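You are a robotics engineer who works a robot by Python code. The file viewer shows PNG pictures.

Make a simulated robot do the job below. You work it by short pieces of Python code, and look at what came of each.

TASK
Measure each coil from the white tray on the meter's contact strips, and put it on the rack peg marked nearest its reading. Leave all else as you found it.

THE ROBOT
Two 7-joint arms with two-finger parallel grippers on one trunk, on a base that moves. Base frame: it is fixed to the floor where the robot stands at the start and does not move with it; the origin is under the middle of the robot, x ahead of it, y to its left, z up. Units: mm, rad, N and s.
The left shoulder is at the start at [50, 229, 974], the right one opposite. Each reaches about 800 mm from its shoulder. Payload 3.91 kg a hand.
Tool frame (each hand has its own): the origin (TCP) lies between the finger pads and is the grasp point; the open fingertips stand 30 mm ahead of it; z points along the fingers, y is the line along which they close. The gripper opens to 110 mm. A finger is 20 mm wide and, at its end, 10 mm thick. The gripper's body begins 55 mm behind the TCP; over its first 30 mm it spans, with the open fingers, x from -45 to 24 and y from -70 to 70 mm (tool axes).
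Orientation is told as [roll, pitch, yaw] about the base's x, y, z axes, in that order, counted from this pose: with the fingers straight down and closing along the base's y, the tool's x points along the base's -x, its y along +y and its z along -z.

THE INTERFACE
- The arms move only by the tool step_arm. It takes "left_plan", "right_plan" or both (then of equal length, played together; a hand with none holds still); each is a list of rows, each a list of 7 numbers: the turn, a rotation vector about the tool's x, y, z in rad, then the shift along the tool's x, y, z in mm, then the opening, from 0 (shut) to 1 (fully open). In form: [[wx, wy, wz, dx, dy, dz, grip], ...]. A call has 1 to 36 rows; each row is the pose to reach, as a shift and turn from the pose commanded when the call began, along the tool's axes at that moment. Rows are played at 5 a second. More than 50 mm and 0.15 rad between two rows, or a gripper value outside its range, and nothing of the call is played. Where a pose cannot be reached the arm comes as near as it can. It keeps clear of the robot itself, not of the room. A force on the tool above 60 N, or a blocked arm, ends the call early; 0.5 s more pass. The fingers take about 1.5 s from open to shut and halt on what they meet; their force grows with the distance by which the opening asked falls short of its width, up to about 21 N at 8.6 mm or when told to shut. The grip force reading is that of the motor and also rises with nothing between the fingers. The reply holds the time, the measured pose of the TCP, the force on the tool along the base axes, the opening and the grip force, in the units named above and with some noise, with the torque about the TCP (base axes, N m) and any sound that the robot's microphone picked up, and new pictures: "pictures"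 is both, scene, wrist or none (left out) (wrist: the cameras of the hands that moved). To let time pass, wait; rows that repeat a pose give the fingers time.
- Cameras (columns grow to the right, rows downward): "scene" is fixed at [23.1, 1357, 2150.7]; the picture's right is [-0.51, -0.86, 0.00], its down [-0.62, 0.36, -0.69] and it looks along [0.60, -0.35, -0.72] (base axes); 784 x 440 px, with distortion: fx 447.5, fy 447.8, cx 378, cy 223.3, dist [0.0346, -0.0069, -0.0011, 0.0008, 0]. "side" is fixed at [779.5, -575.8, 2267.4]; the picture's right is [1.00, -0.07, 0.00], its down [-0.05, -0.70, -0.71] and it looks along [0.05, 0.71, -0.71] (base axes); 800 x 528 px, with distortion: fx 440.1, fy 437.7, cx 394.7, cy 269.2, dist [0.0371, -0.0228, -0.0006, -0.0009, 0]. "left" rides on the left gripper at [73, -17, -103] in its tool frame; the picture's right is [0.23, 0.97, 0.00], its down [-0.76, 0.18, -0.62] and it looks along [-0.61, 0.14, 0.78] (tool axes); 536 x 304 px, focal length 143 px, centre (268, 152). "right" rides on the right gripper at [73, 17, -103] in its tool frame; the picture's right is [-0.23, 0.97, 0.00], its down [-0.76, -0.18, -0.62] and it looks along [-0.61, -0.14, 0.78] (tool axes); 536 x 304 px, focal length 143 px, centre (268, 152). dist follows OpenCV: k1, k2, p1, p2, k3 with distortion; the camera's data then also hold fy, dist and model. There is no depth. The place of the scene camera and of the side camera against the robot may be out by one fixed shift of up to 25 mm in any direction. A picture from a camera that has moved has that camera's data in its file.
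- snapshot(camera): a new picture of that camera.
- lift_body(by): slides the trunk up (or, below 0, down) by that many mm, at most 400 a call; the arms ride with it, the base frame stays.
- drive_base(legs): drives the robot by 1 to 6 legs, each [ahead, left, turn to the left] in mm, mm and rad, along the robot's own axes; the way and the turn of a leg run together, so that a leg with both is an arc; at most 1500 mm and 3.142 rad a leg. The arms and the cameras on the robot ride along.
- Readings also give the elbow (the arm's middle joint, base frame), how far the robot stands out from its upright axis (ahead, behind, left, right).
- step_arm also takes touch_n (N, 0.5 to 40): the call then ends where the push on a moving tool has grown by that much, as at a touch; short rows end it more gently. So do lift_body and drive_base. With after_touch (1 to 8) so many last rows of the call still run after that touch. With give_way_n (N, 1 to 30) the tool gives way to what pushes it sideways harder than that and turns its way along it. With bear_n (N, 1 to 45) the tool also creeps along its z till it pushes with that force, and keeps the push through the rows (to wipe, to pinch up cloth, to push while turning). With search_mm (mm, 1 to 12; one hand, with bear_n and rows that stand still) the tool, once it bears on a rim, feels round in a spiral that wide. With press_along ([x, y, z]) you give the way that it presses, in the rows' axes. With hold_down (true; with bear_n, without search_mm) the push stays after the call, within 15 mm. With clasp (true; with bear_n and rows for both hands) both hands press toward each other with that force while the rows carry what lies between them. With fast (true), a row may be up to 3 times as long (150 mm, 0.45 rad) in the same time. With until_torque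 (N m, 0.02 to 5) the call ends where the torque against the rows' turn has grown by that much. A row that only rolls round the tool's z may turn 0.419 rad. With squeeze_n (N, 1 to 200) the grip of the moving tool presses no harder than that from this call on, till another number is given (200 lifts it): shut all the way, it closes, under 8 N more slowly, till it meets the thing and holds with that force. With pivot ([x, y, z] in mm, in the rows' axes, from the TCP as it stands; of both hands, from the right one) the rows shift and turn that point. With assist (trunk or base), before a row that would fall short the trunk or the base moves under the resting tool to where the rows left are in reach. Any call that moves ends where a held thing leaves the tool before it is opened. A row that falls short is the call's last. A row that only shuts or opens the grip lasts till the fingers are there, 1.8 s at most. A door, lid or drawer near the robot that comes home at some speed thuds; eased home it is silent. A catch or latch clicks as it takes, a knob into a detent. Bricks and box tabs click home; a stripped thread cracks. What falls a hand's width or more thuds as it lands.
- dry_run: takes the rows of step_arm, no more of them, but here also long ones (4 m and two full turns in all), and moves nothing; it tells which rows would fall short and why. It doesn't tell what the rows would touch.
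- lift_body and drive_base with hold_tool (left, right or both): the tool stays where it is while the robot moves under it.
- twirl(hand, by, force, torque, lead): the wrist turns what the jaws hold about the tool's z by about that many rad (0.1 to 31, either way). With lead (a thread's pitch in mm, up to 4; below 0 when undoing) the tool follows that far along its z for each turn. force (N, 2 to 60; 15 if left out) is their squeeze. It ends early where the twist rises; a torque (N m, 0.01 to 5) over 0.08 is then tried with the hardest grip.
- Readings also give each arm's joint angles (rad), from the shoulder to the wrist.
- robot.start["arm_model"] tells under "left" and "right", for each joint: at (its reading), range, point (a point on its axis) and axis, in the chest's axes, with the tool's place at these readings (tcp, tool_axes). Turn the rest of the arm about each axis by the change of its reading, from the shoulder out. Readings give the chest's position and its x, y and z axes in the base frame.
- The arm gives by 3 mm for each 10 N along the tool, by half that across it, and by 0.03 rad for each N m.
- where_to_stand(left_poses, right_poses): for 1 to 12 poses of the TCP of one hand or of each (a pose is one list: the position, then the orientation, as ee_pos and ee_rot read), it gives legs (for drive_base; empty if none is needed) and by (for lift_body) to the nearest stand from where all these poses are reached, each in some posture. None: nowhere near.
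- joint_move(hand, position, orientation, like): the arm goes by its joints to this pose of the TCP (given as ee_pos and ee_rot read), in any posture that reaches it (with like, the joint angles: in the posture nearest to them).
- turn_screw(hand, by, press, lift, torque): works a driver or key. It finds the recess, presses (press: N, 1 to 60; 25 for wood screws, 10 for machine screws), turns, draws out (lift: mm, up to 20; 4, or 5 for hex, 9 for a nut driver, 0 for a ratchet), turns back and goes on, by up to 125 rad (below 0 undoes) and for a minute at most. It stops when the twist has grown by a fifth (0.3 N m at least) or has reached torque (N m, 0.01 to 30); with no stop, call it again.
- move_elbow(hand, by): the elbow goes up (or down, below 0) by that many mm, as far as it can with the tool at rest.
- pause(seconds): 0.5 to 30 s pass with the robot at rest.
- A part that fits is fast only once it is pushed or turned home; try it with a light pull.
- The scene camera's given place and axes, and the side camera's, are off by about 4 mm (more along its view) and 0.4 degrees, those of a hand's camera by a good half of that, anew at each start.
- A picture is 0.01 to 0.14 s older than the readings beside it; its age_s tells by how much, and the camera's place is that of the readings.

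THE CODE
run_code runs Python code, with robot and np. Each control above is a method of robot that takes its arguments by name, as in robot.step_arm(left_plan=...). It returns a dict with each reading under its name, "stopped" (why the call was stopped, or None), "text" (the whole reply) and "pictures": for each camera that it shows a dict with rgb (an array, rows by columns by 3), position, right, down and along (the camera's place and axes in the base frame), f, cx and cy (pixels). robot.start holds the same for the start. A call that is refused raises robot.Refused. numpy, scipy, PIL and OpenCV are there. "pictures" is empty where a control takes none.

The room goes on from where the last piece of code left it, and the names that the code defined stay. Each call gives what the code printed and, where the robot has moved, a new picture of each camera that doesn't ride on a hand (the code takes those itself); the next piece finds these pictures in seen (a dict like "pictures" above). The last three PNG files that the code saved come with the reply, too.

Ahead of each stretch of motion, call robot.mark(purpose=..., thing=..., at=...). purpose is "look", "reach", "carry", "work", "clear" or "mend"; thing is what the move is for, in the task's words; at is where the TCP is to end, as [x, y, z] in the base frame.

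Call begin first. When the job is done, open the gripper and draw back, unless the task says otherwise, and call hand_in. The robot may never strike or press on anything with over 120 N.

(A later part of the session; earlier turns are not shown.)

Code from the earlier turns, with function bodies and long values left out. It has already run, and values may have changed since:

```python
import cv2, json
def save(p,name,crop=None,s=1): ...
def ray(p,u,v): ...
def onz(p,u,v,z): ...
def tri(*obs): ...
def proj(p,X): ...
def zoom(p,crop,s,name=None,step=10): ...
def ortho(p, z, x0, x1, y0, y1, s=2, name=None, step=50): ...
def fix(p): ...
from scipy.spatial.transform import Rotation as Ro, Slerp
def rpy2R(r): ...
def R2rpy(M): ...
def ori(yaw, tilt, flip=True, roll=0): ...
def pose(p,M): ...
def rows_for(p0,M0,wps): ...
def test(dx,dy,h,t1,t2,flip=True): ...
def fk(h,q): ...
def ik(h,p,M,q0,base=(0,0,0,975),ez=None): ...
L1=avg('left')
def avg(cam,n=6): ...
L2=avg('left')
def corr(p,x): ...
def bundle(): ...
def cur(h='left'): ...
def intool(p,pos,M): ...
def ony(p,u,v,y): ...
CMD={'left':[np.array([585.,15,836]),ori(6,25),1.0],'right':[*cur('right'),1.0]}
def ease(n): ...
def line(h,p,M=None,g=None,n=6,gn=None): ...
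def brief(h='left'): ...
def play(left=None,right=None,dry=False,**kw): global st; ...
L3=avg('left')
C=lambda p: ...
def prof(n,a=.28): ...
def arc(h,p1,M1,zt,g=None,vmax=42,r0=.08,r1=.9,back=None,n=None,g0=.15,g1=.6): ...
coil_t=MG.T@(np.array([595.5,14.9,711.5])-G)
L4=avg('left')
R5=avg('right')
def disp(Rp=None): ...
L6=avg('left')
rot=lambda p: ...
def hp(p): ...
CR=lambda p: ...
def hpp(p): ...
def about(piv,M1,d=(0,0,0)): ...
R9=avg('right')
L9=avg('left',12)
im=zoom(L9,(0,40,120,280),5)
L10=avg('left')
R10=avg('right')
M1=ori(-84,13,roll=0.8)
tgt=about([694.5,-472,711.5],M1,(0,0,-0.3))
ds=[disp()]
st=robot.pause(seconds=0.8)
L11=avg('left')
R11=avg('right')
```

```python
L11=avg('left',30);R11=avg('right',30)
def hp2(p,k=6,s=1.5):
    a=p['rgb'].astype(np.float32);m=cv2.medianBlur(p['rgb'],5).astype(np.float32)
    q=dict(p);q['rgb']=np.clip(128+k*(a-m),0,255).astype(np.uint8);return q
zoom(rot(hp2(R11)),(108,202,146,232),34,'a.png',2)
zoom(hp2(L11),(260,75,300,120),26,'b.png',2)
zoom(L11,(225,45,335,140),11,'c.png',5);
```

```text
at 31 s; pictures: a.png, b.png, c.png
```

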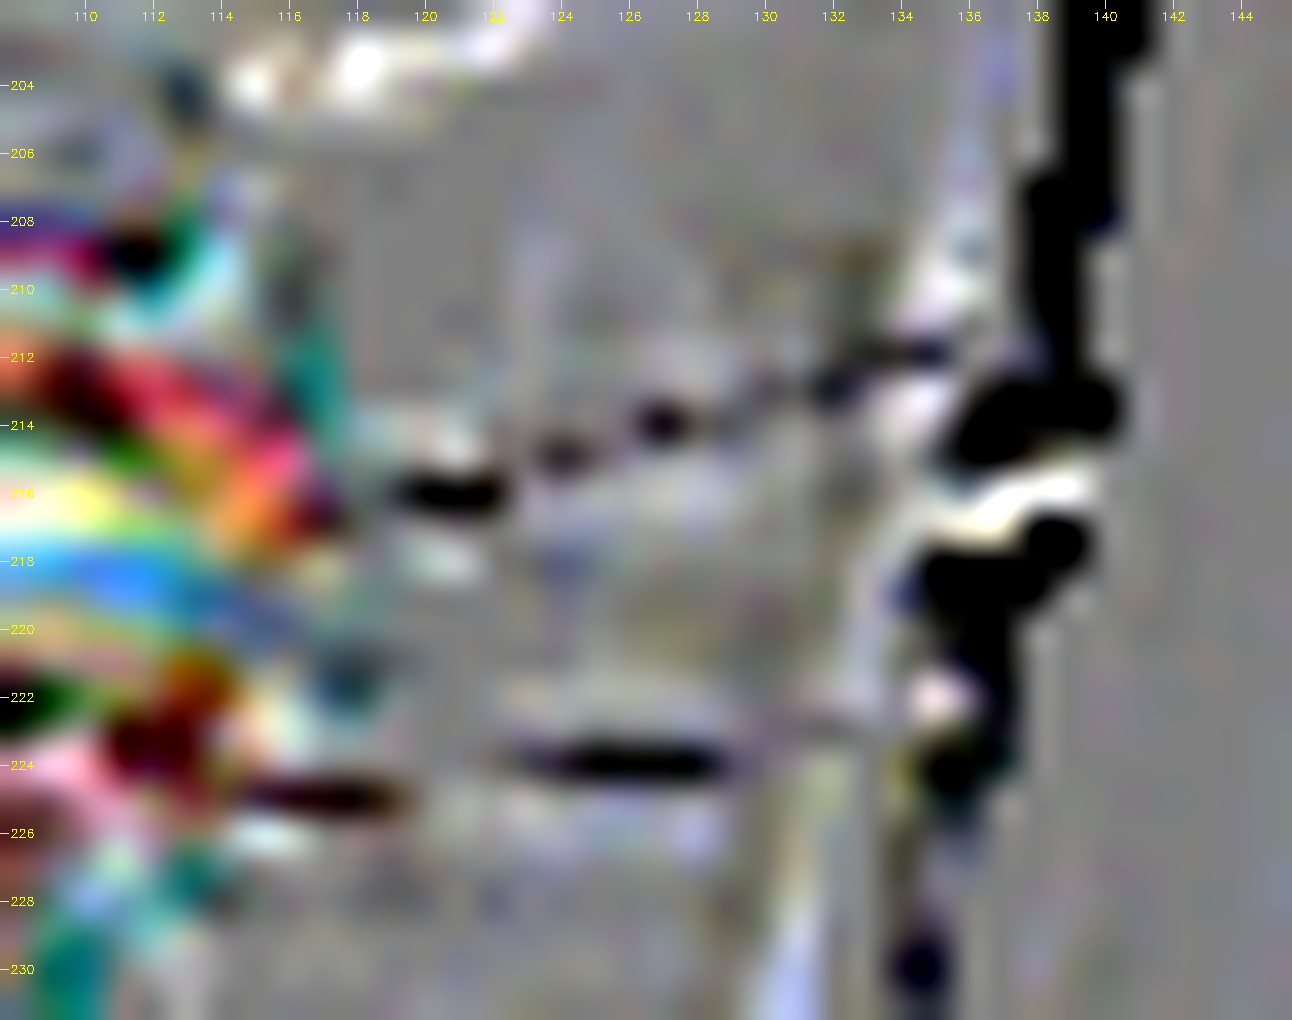

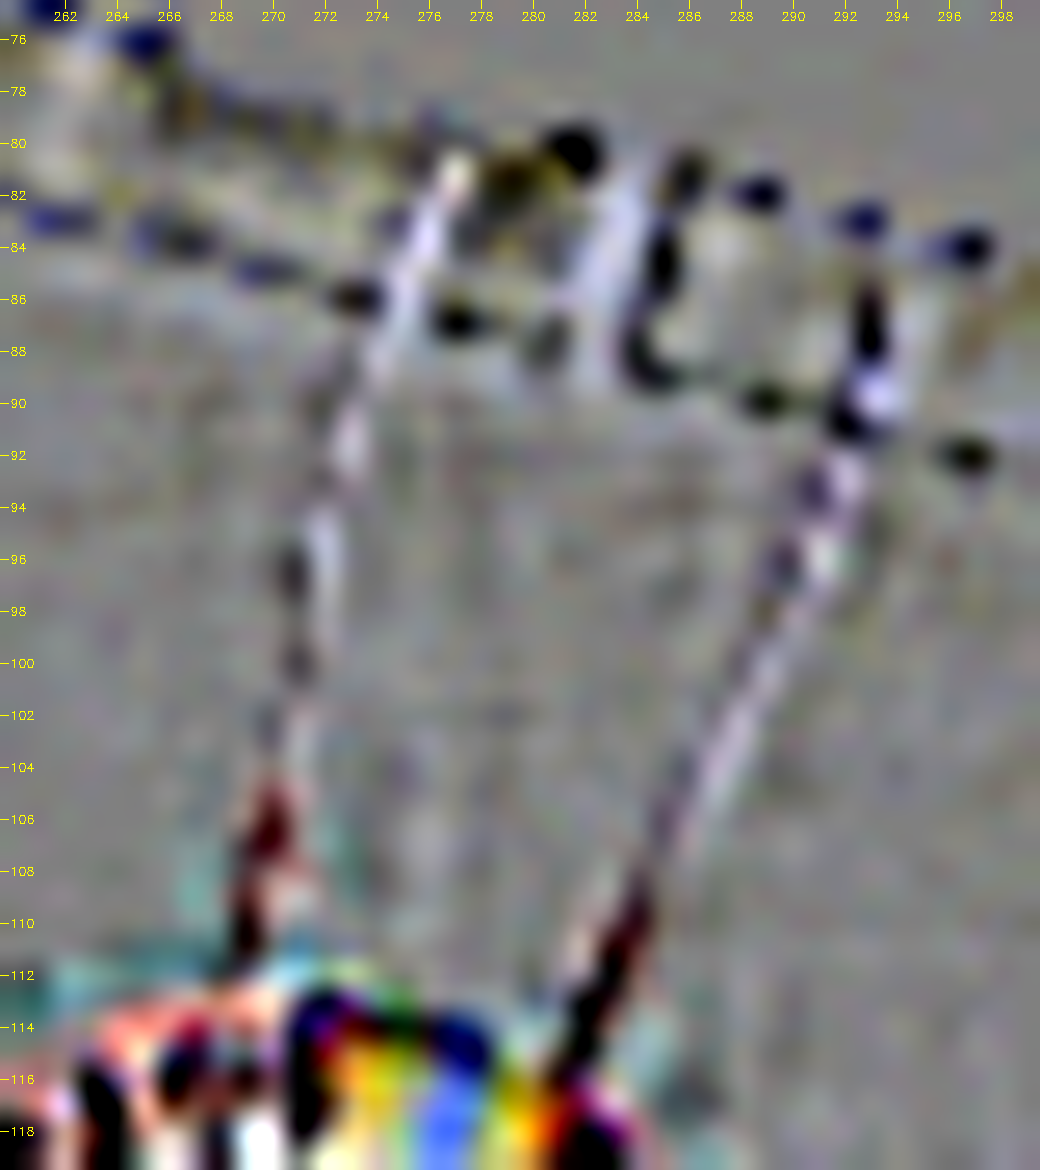

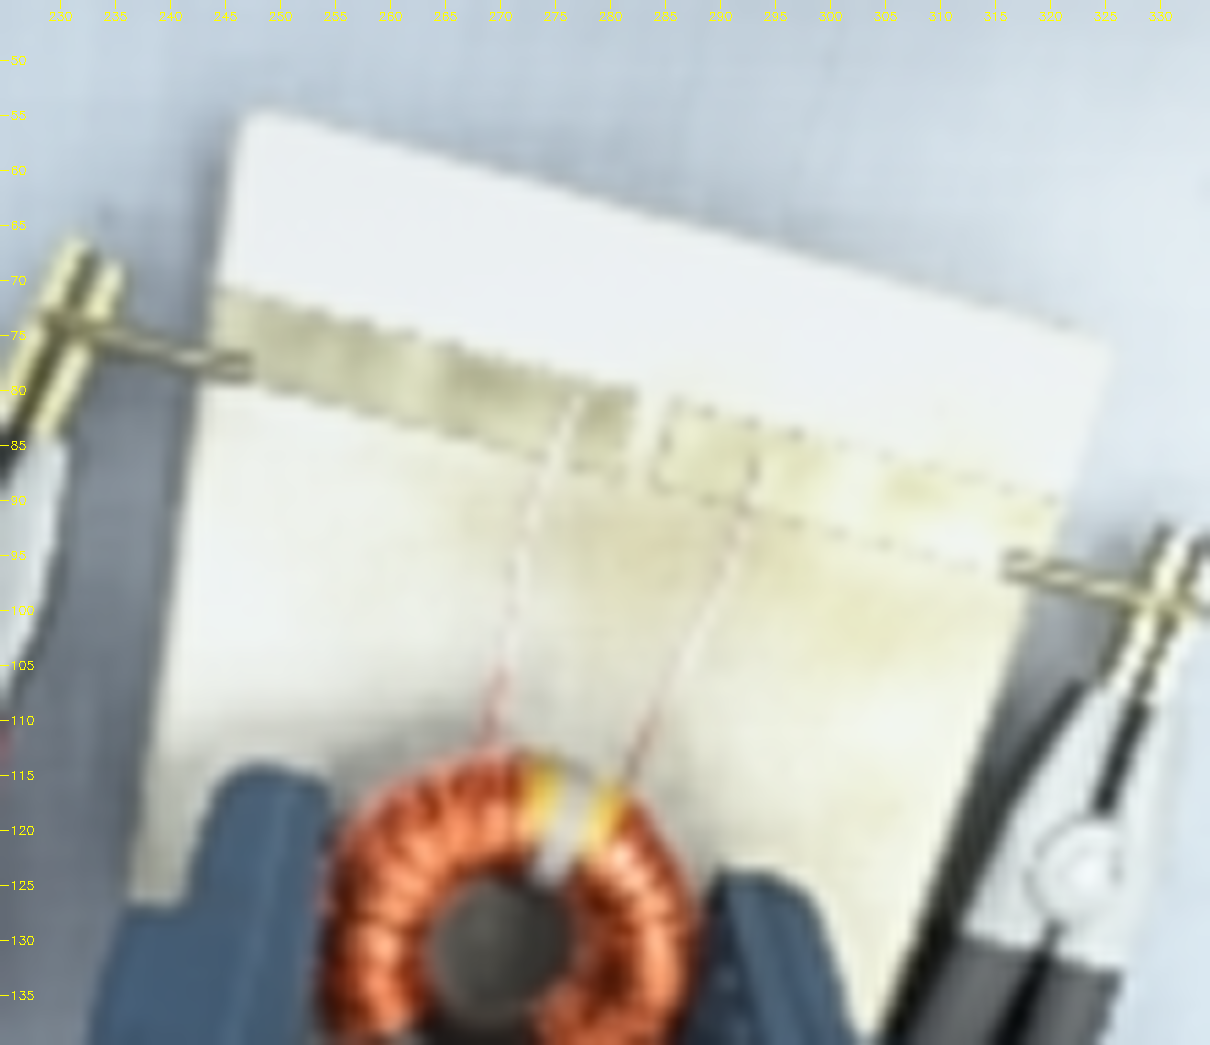

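```python
Lc=C(L11);Rc=CR(R11);ru=lambda u,v:(535-u,303-v)
gL=onz(Lc,283.1,84.5,711.5);gR=onz(Rc,*ru(137.2,216.4),711.5);print(gL,gR)
Rc['position']=Rc['position']+gL-gR
print('corners',tri((Lc,246.8,54),(Rc,*ru(152,193))),tri((Lc,325.8,76),(Rc,*ru(145.3,237))))
print('strip ends',tri((Lc,244.2,70.3),(Rc,*ru(143.3,195.6))),tri((Lc,321.5,90),(Rc,*ru(134.7,240.5))))
far=np.array([(268.6,114),(269,110),(270,105.5),(271,100),(272,95),(273,91.3),(275,85.7),(276,83.4),(277,81.2),(278,79)])
near=np.array([(280.6,117),(282,114),(284,109.5),(287,103.5),(291,95),(292,92),(293,87.5),(293.5,84)])
def dens(a): 
    t=np.linspace(0,len(a)-1,400);return np.c_[np.interp(t,range(len(a)),a[:,0]),np.interp(t,range(len(a)),a[:,1])]
for nm,ln,pts in [('far',far,[(120.7,216),(124,215),(127,214),(131,213),(134.3,212.1),(137.3,211.6)]),('near',near,[(117,225),(126,224),(132,223),(135.2,222)])]:
    for r_ in pts:
        b=None
        for uv in dens(ln):
            o1,d1=ray(Lc,*uv);o2,d2=ray(Rc,*ru(*r_));n=np.cross(d1,d2);e=abs((o2-o1)@n)/np.linalg.norm(n)
            if b is None or e<b[0]: b=(e,uv)
        print(nm,tri((Lc,*b[1]),(Rc,*ru(*r_))))
print('coil',tri((Lc,270.8,130.5),(Rc,*ru(99.5,221.7))))
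print('spacer top inner',tri((Lc,274.7,124.5),(Rc,*ru(102.7,219.3))))
```

```text
[ 704.242 -471.321  711.5  ] [ 707.792 -470.768  711.5  ]
corners (array([ 745.9, -484.4,  709.9]), [0.5, 0.5]) (array([ 666.6, -492.8,  709. ]), [0.4, 0.4])
strip ends (array([ 743.9, -470.4,  711.3]), [0.3, 0.3]) (array([ 664.9, -479.3,  711.3]), [0.2, 0.2])
far (array([ 709.9, -445.5,  715.2]), [0.0, 0.0])
far (array([ 710.5, -450.5,  715.1]), [0.0, 0.0])
far (array([ 711.2, -455. ,  715. ]), [0.0, 0.0])
far (array([ 711.8, -460.9,  714.4]), [0.0, 0.0])
far (array([ 711.8, -466.7,  715.1]), [0.0, 0.0])
far (array([ 711.4, -472. ,  715.5]), [0.0, 0.0])
near (array([ 695.2, -445.1,  715.2]), [0.0, 0.0])
near (array([ 693.9, -458.7,  714.2]), [0.0, 0.0])
near (array([ 693.5, -467.9,  713.9]), [0.0, 0.0])
near (array([ 694.2, -472.4,  713.4]), [0.0, 0.0])
coil (array([ 702.1, -426.9,  728.3]), [0.4, 0.4])
spacer top inner (array([ 701.9, -435.7,  734.3]), [0.2, 0.2])
at 31 s; pictures: none, as the robot has not moved
```

```python
p0,M0,_=CMD['left'];c0=p0+M0@coil_t;print(c0)
M1=ori(-84,18);w=Ro.from_matrix(M0.T@M1).as_rotvec()
rows=[]
for a,b,z in [(.1,.3,.6),(.45,.7,0),(.85,1,-1.5),(1,1,-4),(1,1,-6.3),(1,1,-7.6),(1,1,-8.2)]:
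    M=M0@Ro.from_rotvec(w*b).as_matrix();rows.append((c0+[1.2*a,-10.4*a,z]-M@coil_t,M,0.))
print(rows[-1][0])
robot.mark(purpose='work',thing="black-taped coil on the meter's contact strips",at=[float(v) for v in rows[-1][0]])
play(rows)
ds=[disp()]
st=robot.pause(seconds=0.8);brief();ds.append(disp())
save(np.vstack(ds),'a.png')
L12=avg('left');R12=avg('right')
zoom(rot(R12),(0,80,200,304),5,'b.png');save(np.hstack([zoom(L11,(245,75,300,152),12),zoom(L12,(245,75,300,152),12)]),'c.png')
```

```text
[ 704.521 -427.06   726.981]
[ 705.327 -430.879  743.267]
t 32.7 pos [703.0, -431.8, 746.3] rot [-0.011, 0.317, 1.678] F [1.5, -1.0, 5.4] T [-0.09, -0.01, 0.05] gap 35.4 gf 21.3 stop None {"left joints allow a turn about the tool's z of": [2.443, -3.491], 'stops so far': 1}
t 33.5 pos [703.0, -431.8, 746.3] rot [-0.011, 0.317, 1.678] F [-0.4, -0.5, 5.3] T [-0.17, 0.0, 0.03] gap 35.4 gf 20.1 stop None {'left_mean force': [0.7, -1.05, 5.99], 'right_mean force': [-0.11, 0.13, 0.35], 'stops so far': 1}
at 34 s; pictures: scene, side, a.png, b.png, c.png
```

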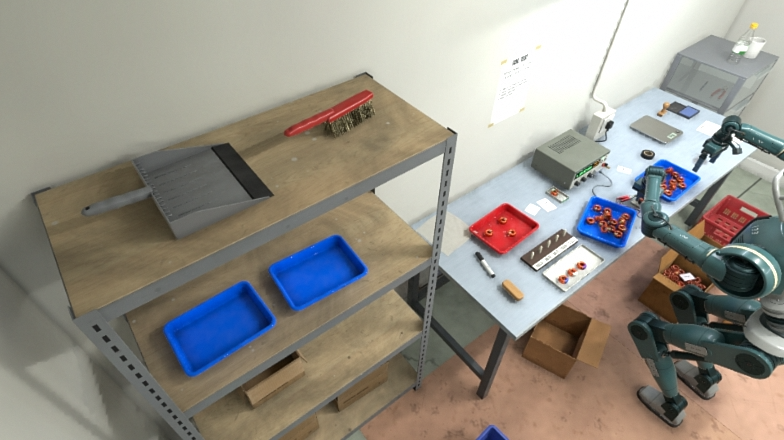

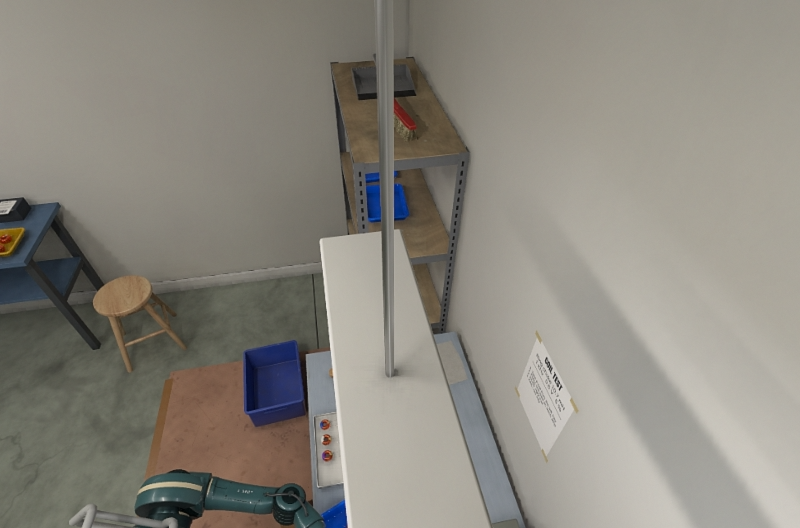

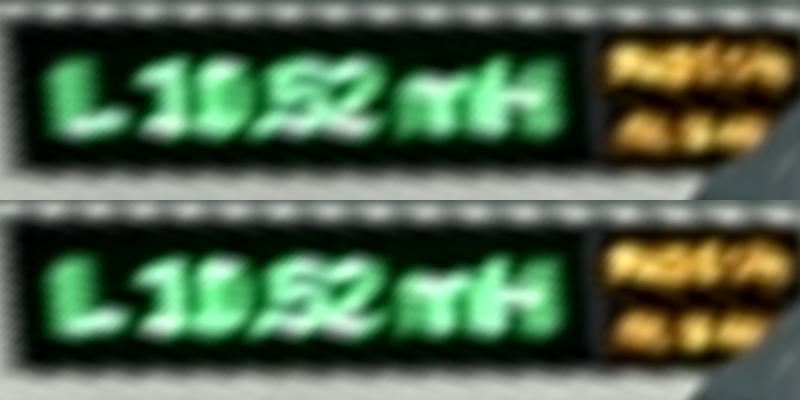

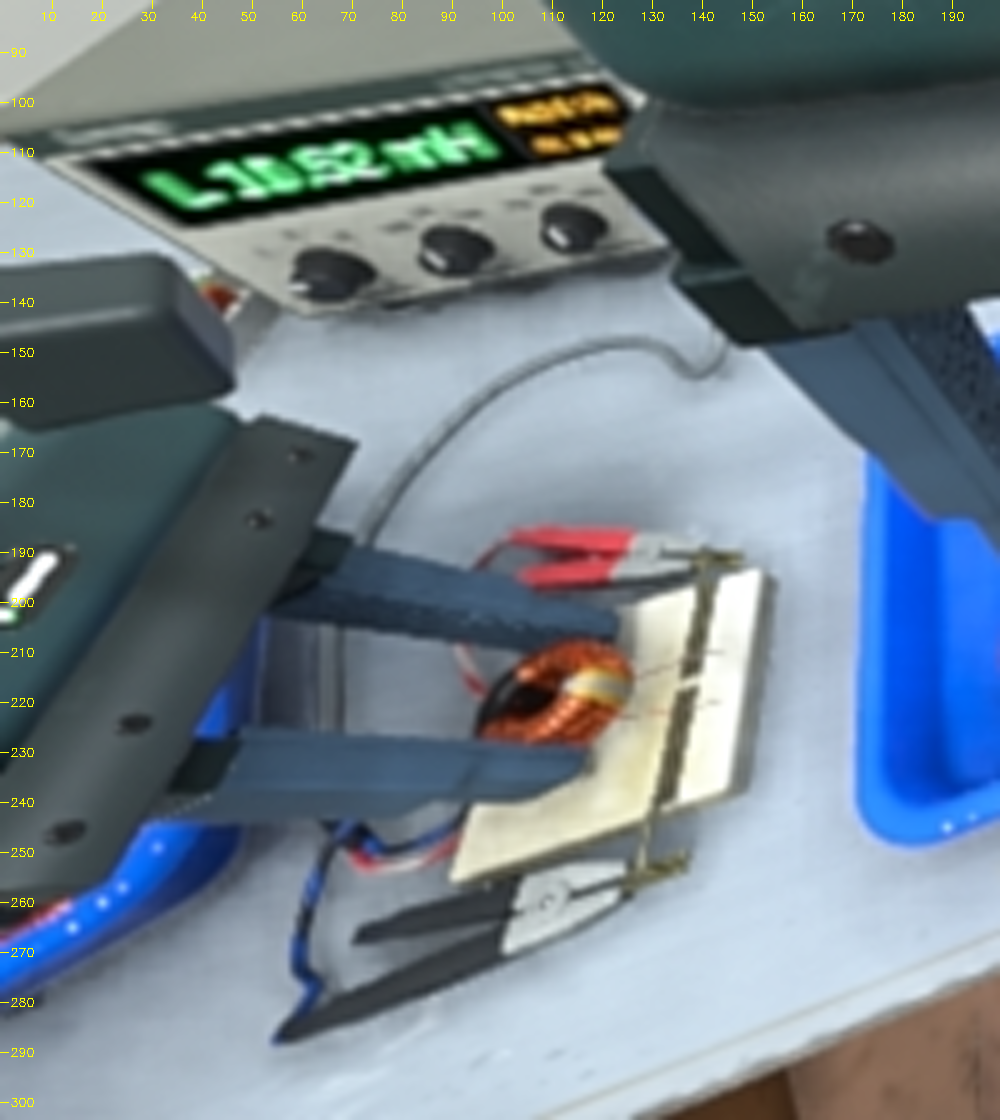

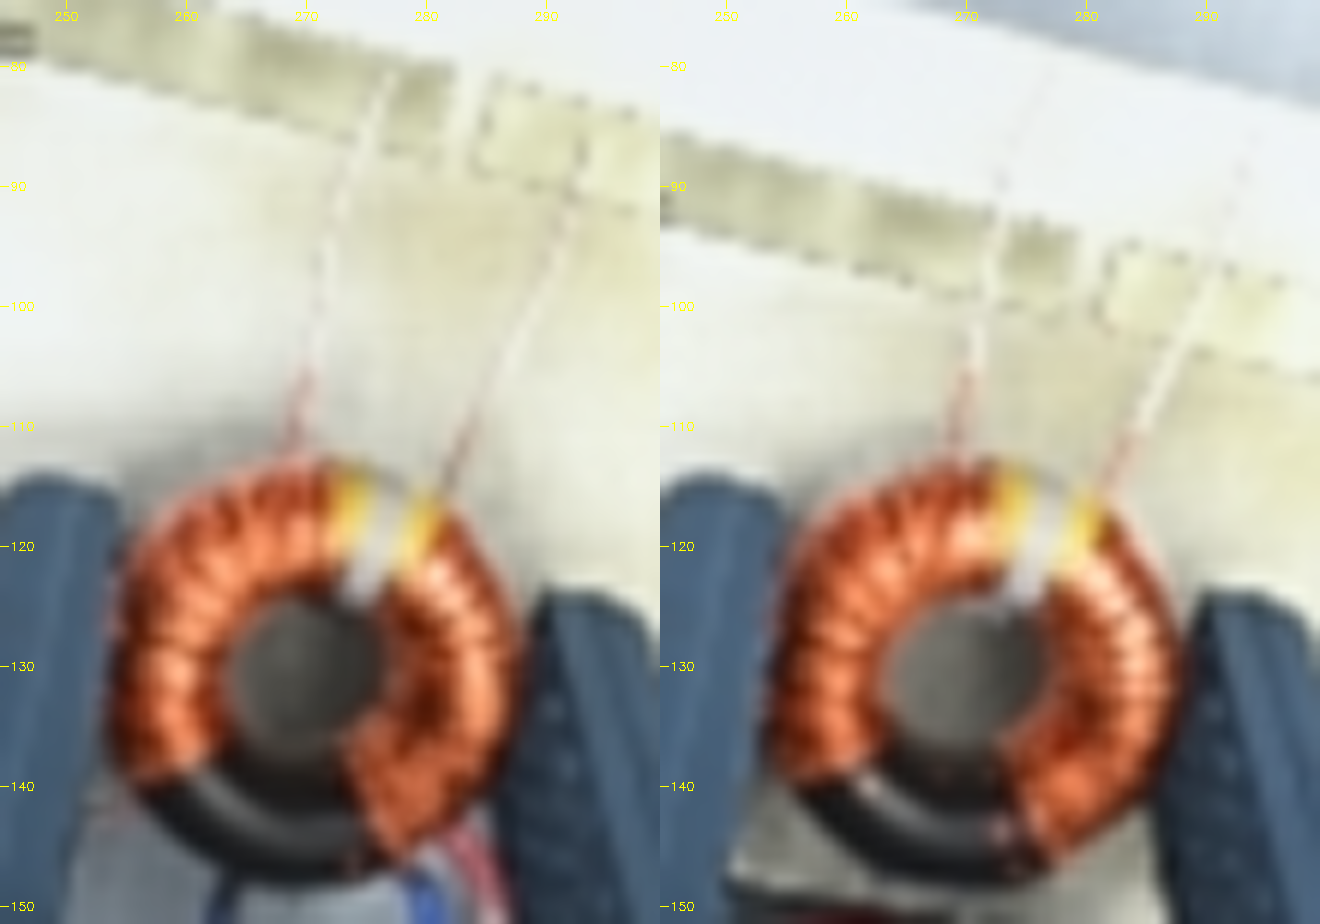

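```python
READ={'black':R12}
save(cv2.resize(disp(R12),None,fx=1.6,fy=1.6),'c.png')
pb=[onz(C(L2),*uv,714) for uv in [(294.9,29.3),(260.5,18.5),(223.8,6.8)]];print(pb)
PEG={5:np.array([743.,14]),2:np.array([726.,170.6])}
MP=ori(6,17)
hov=np.r_[PEG[2],781]-MP@coil_t
wl=arc('left',hov,MP,845);play(wl,dry=True)
robot.mark(purpose='carry',thing='black-taped coil (10.52 mH) to the rack peg marked 10.5',at=[float(v) for v in hov])
play(wl)
L13=avg('left');save(L13,'a.png',s=2.5);zoom(L13,(140,60,420,180),5,'b.png');
```

```text
[array([741.849,  13.499, 714.   ]), array([736.263,  65.51 , 714.   ]), array([730.902, 117.33 , 714.   ])]
every row is in reach
t 38.1 pos [718.0, 170.4, 807.0] rot [-0.005, 0.305, -3.04] F [0.1, 0.3, -0.3] T [0.01, 0.02, 0.0] gap 35.4 gf 21.0 stop None {"left joints allow a turn about the tool's z of": [3.142, -2.793], 'stops so far': 1}
at 38 s; pictures: scene, side, c.png, a.png, b.png
```

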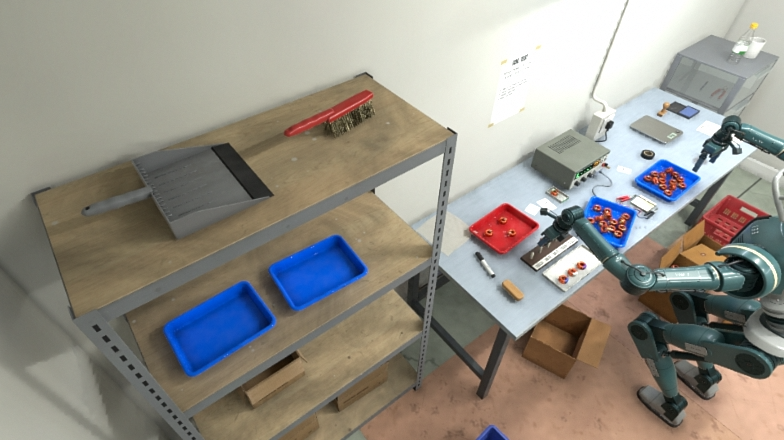

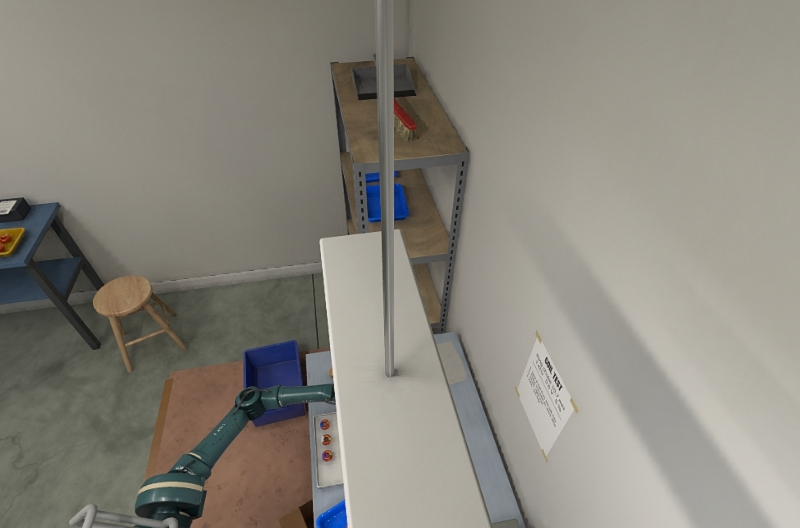

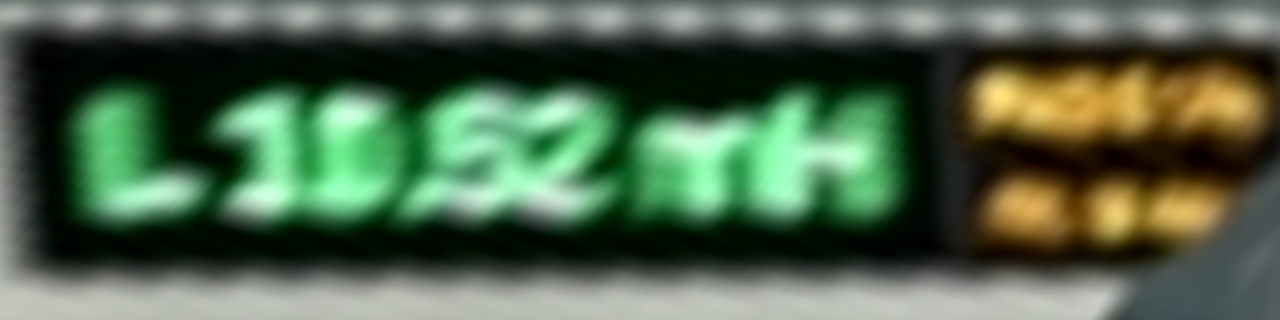

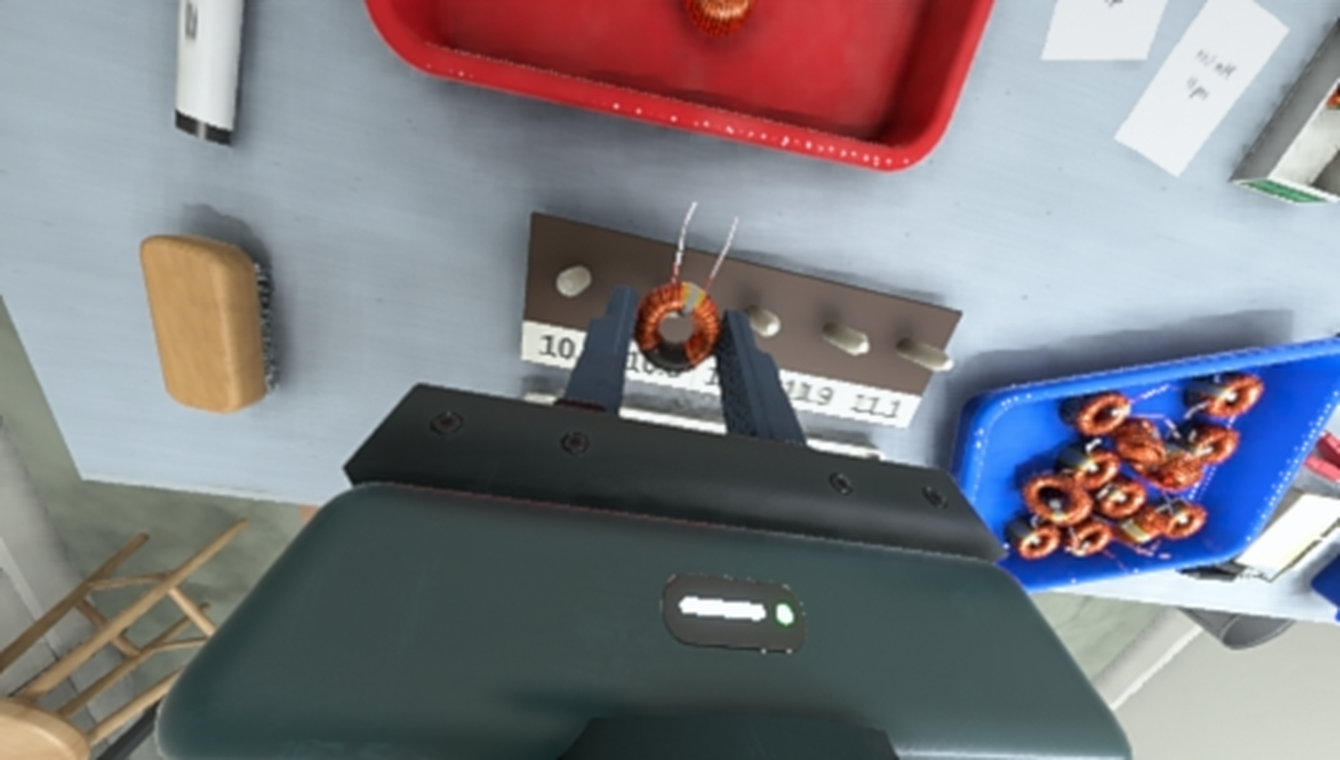

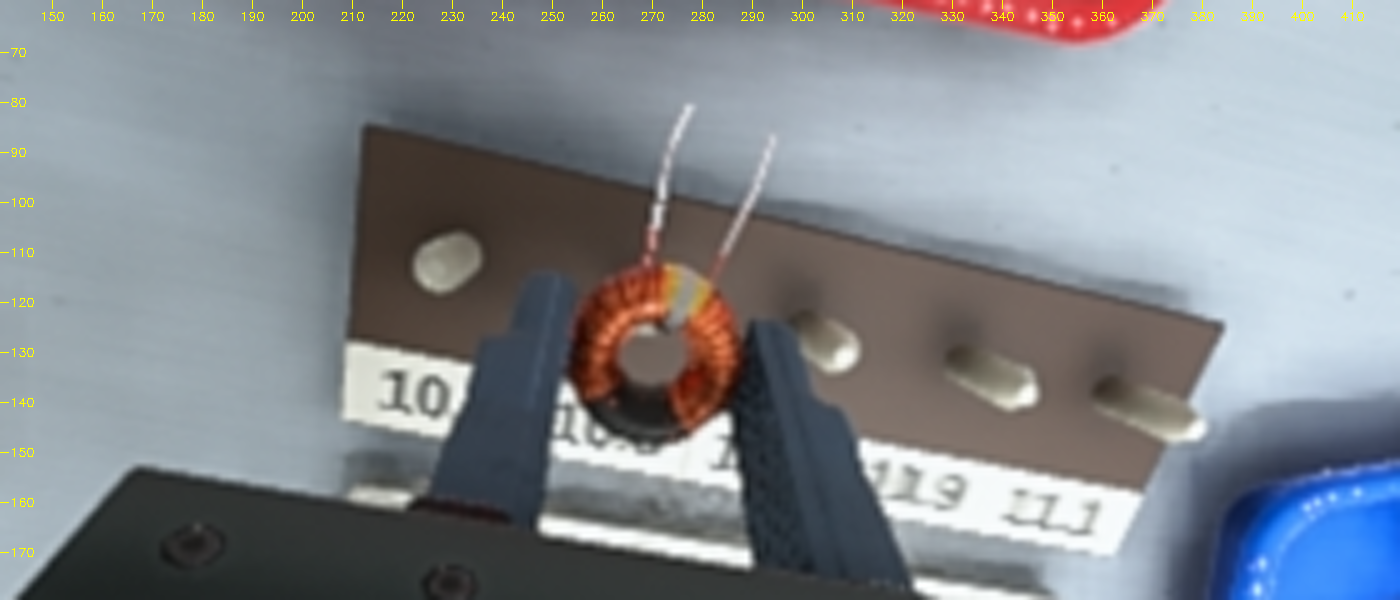

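```python
zoom(L13,(205,78,390,175),7,'a.png',5)
a=rot(R12)
im=np.vstack([zoom(a,(20,92,130,130),12),zoom(np.repeat(a[...,1:2],3,2),(20,92,130,130),12),zoom(np.repeat(a[...,0:1],3,2),(20,92,130,130),12)]);save(im,'b.png')
zoom(L1,(280,150,400,190),11,'c.png',5)
import glob
print(glob.glob('/usr/share/fonts/**/*.ttf',recursive=True)[:40])
import PIL;print(PIL.__version__)
```

```text
[]
12.3.0
at 38 s; pictures: a.png, b.png, c.png
```

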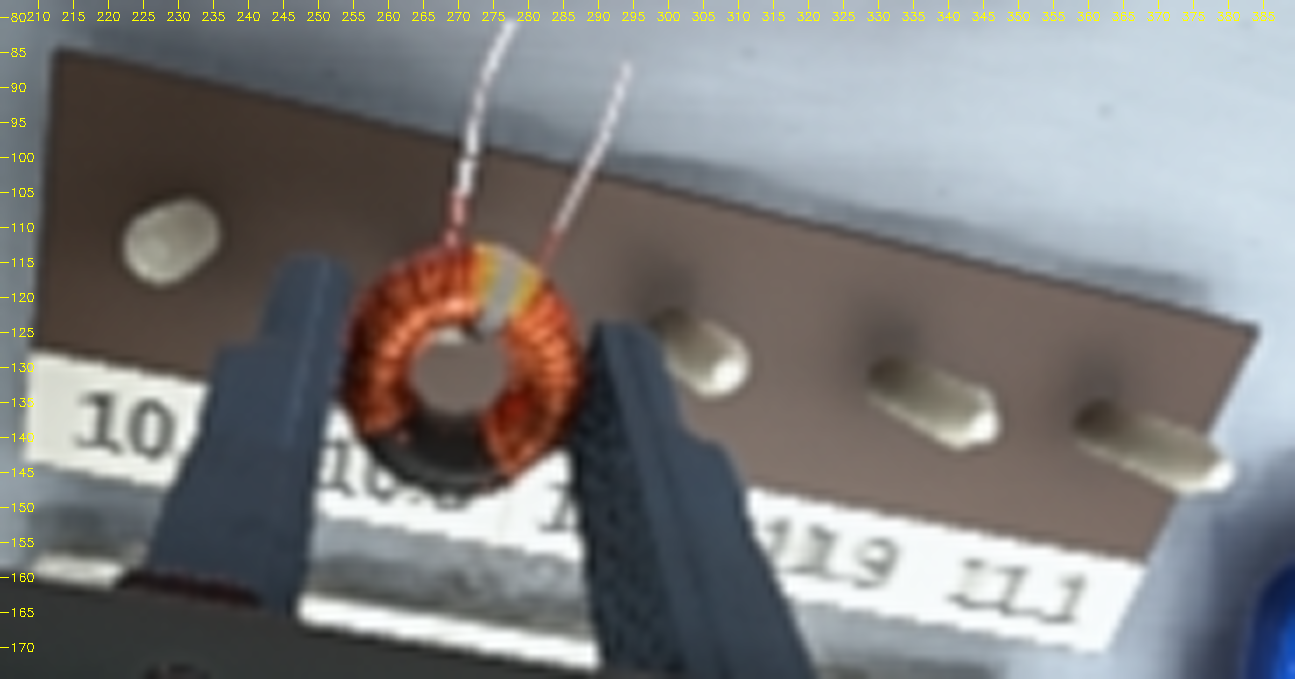

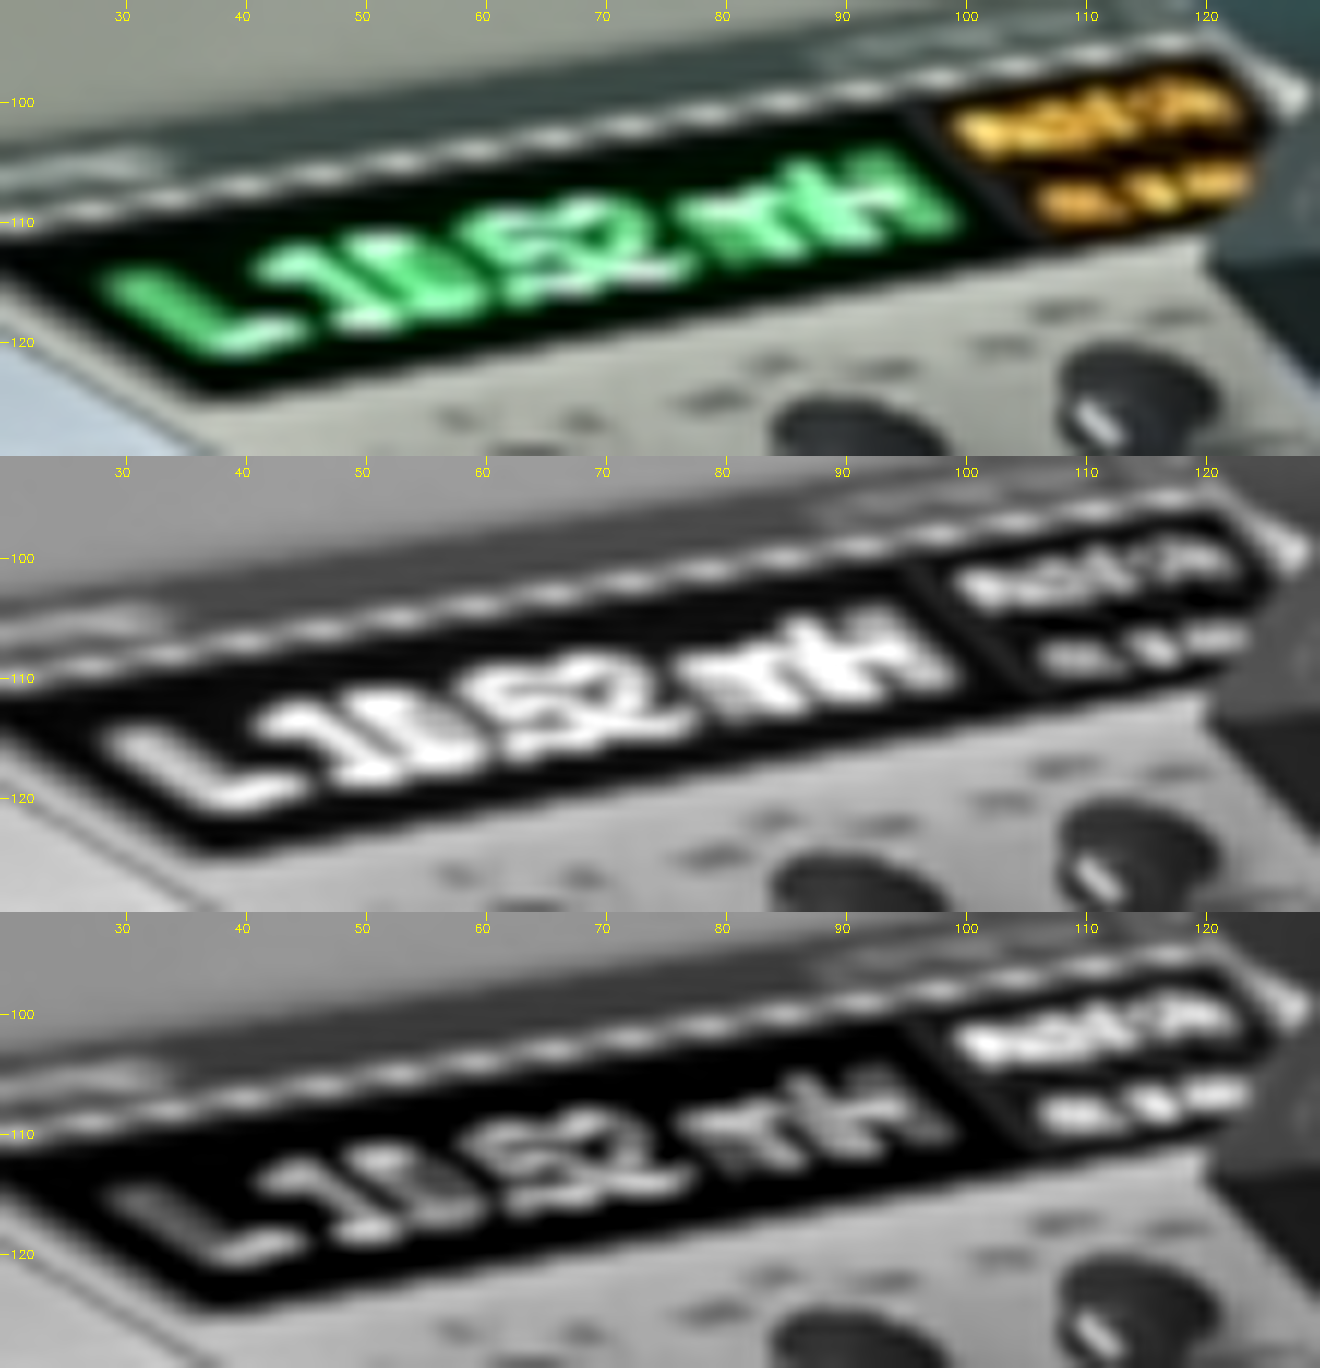

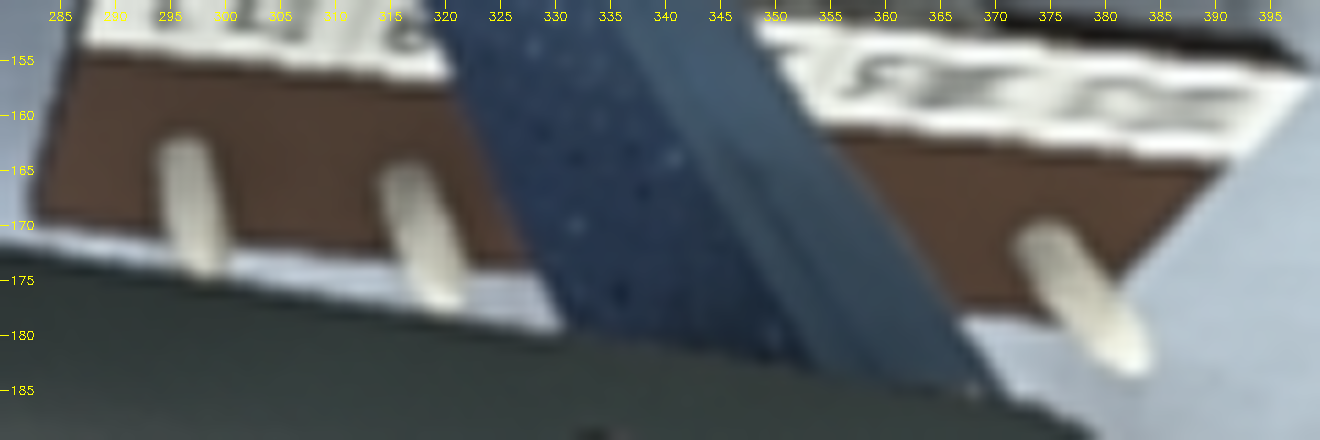

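```python
Lc=C(L13)
print('p5 tip',tri((Lc,379,145.5),(C(L2),302.7,9.3)),'p1 tip',tri((Lc,226.3,113.7),(C(L1),382.7,182.7)),'p4',tri((Lc,345,138.7),(C(L1),320.5,177.5)))
print('p5 b',tri((Lc,361.3,137.7),(C(L2),294.9,29)),'p1 b',tri((Lc,231.5,110),(C(L1),374.3,171.5)),'p4 b',tri((Lc,332,131.7),(C(L2),260.5,18)))
print('corner',tri((Lc,384.7,124.3),(C(L2),317.5,12)),tri((Lc,207.8,143.3),(C(L2),117.3,22.8)),tri((Lc,362,170.7),(C(L3),339,41)))
for z in (752,755,758): print(z,[onz(Lc,*uv,z).round(1) for uv in [(226.3,113.7),(308,130.7),(345,138.7),(379,145.5)]])
print([onz(Lc,*uv,714).round(1) for uv in [(231.5,110),(332,131.7),(361.3,137.7)]])
p,M=cur();print('coil fk',p+M@coil_t,'cmd',CMD['left'][0]+MP@coil_t,'img',onz(Lc,270.6,130.3,782),onz(Lc,270,130.6,782),Lc['position'])
print('peg dia',np.linalg.norm(onz(Lc,224.5,108.3,747)-onz(Lc,230.5,117.5,747)),'hole',np.linalg.norm(onz(Lc,263,130.6,780)-onz(Lc,277,130.6,780)))
```

```text
p5 tip (array([744.3,  15.1, 749.8]), [0.6, 0.6]) p1 tip (array([721.5, 222.4, 749.5]), [0.8, 0.8]) p4 (array([738.5,  67.4, 750.9]), [0.8, 0.8])
p5 b (array([744.5,  13.3, 709.7]), [0.1, 0.1]) p1 b (array([721.8, 223.3, 712.3]), [0.2, 0.2]) p4 b (array([738.5,  66.1, 710.9]), [0.1, 0.1])
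corner (array([775.9, -10.9, 710.9]), [0.4, 0.4]) (array([662.4, 245.9, 712.6]), [0.4, 0.4]) (array([692.6, -20.3, 713.7]), [1.6, 1.6])
752 [array([721.3, 222.5, 752. ]), array([732.7, 120.7, 752. ]), array([738. ,  68.7, 752. ]), array([744.1,  17.8, 752. ])]
755 [array([721.9, 222. , 755. ]), array([733. , 121.9, 755. ]), array([738.3,  70.8, 755. ]), array([744.2,  20.8, 755. ])]
758 [array([722.4, 221.5, 758. ]), array([733.3, 123.1, 758. ]), array([738.5,  73. , 758. ]), array([744.4,  23.8, 758. ])]
[array([721.9, 223.2, 714. ]), array([738.6,  68. , 714. ]), array([744.6,  16.9, 714. ])]
coil fk [724.347 170.876 782.454] cmd [726.  170.6 781. ] img [724.362 170.686 782.   ] [723.873 171.178 782.   ] [752.575 192.269 927.951]
peg dia 12.405047624281424 hole 14.764622762360743
at 38 s; pictures: none, as the robot has not moved
```

```python
PEG={1:np.array([721.5,222.9]),2:np.array([727.1,171.1]),3:np.array([732.8,119.2]),4:np.array([738.5,67.2]),5:np.array([744.2,15.2])}
p0=CMD['left'][0];tgt=np.r_[PEG[2]+[0.9,-0.1],723]-MP@coil_t
n=12;u=prof(n,.15)
wl=[(np.r_[p0[:2]+(tgt-p0)[:2]*min(1,s/.2),p0[2]+(tgt-p0)[2]*s],MP,0.) for s in u]
robot.mark(purpose='carry',thing='black-taped coil onto the rack peg marked 10.5',at=[float(v) for v in tgt])
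play(wl,touch_n=5)
print(tgt)
L14=avg('left');save(L14,'a.png',s=2.5);zoom(L14,(180,60,380,180),6,'b.png');
```

```text
t 41.0 pos [718.6, 171.5, 748.8] rot [-0.005, 0.305, -3.04] F [-0.1, 0.9, -0.3] T [-0.02, 0.02, 0.0] gap 35.4 gf 21.0 stop None {"left joints allow a turn about the tool's z of": [3.142, -2.793], 'stops so far': 1}
[721.845 170.652 747.596]
at 41 s; pictures: scene, side, a.png, b.png
```

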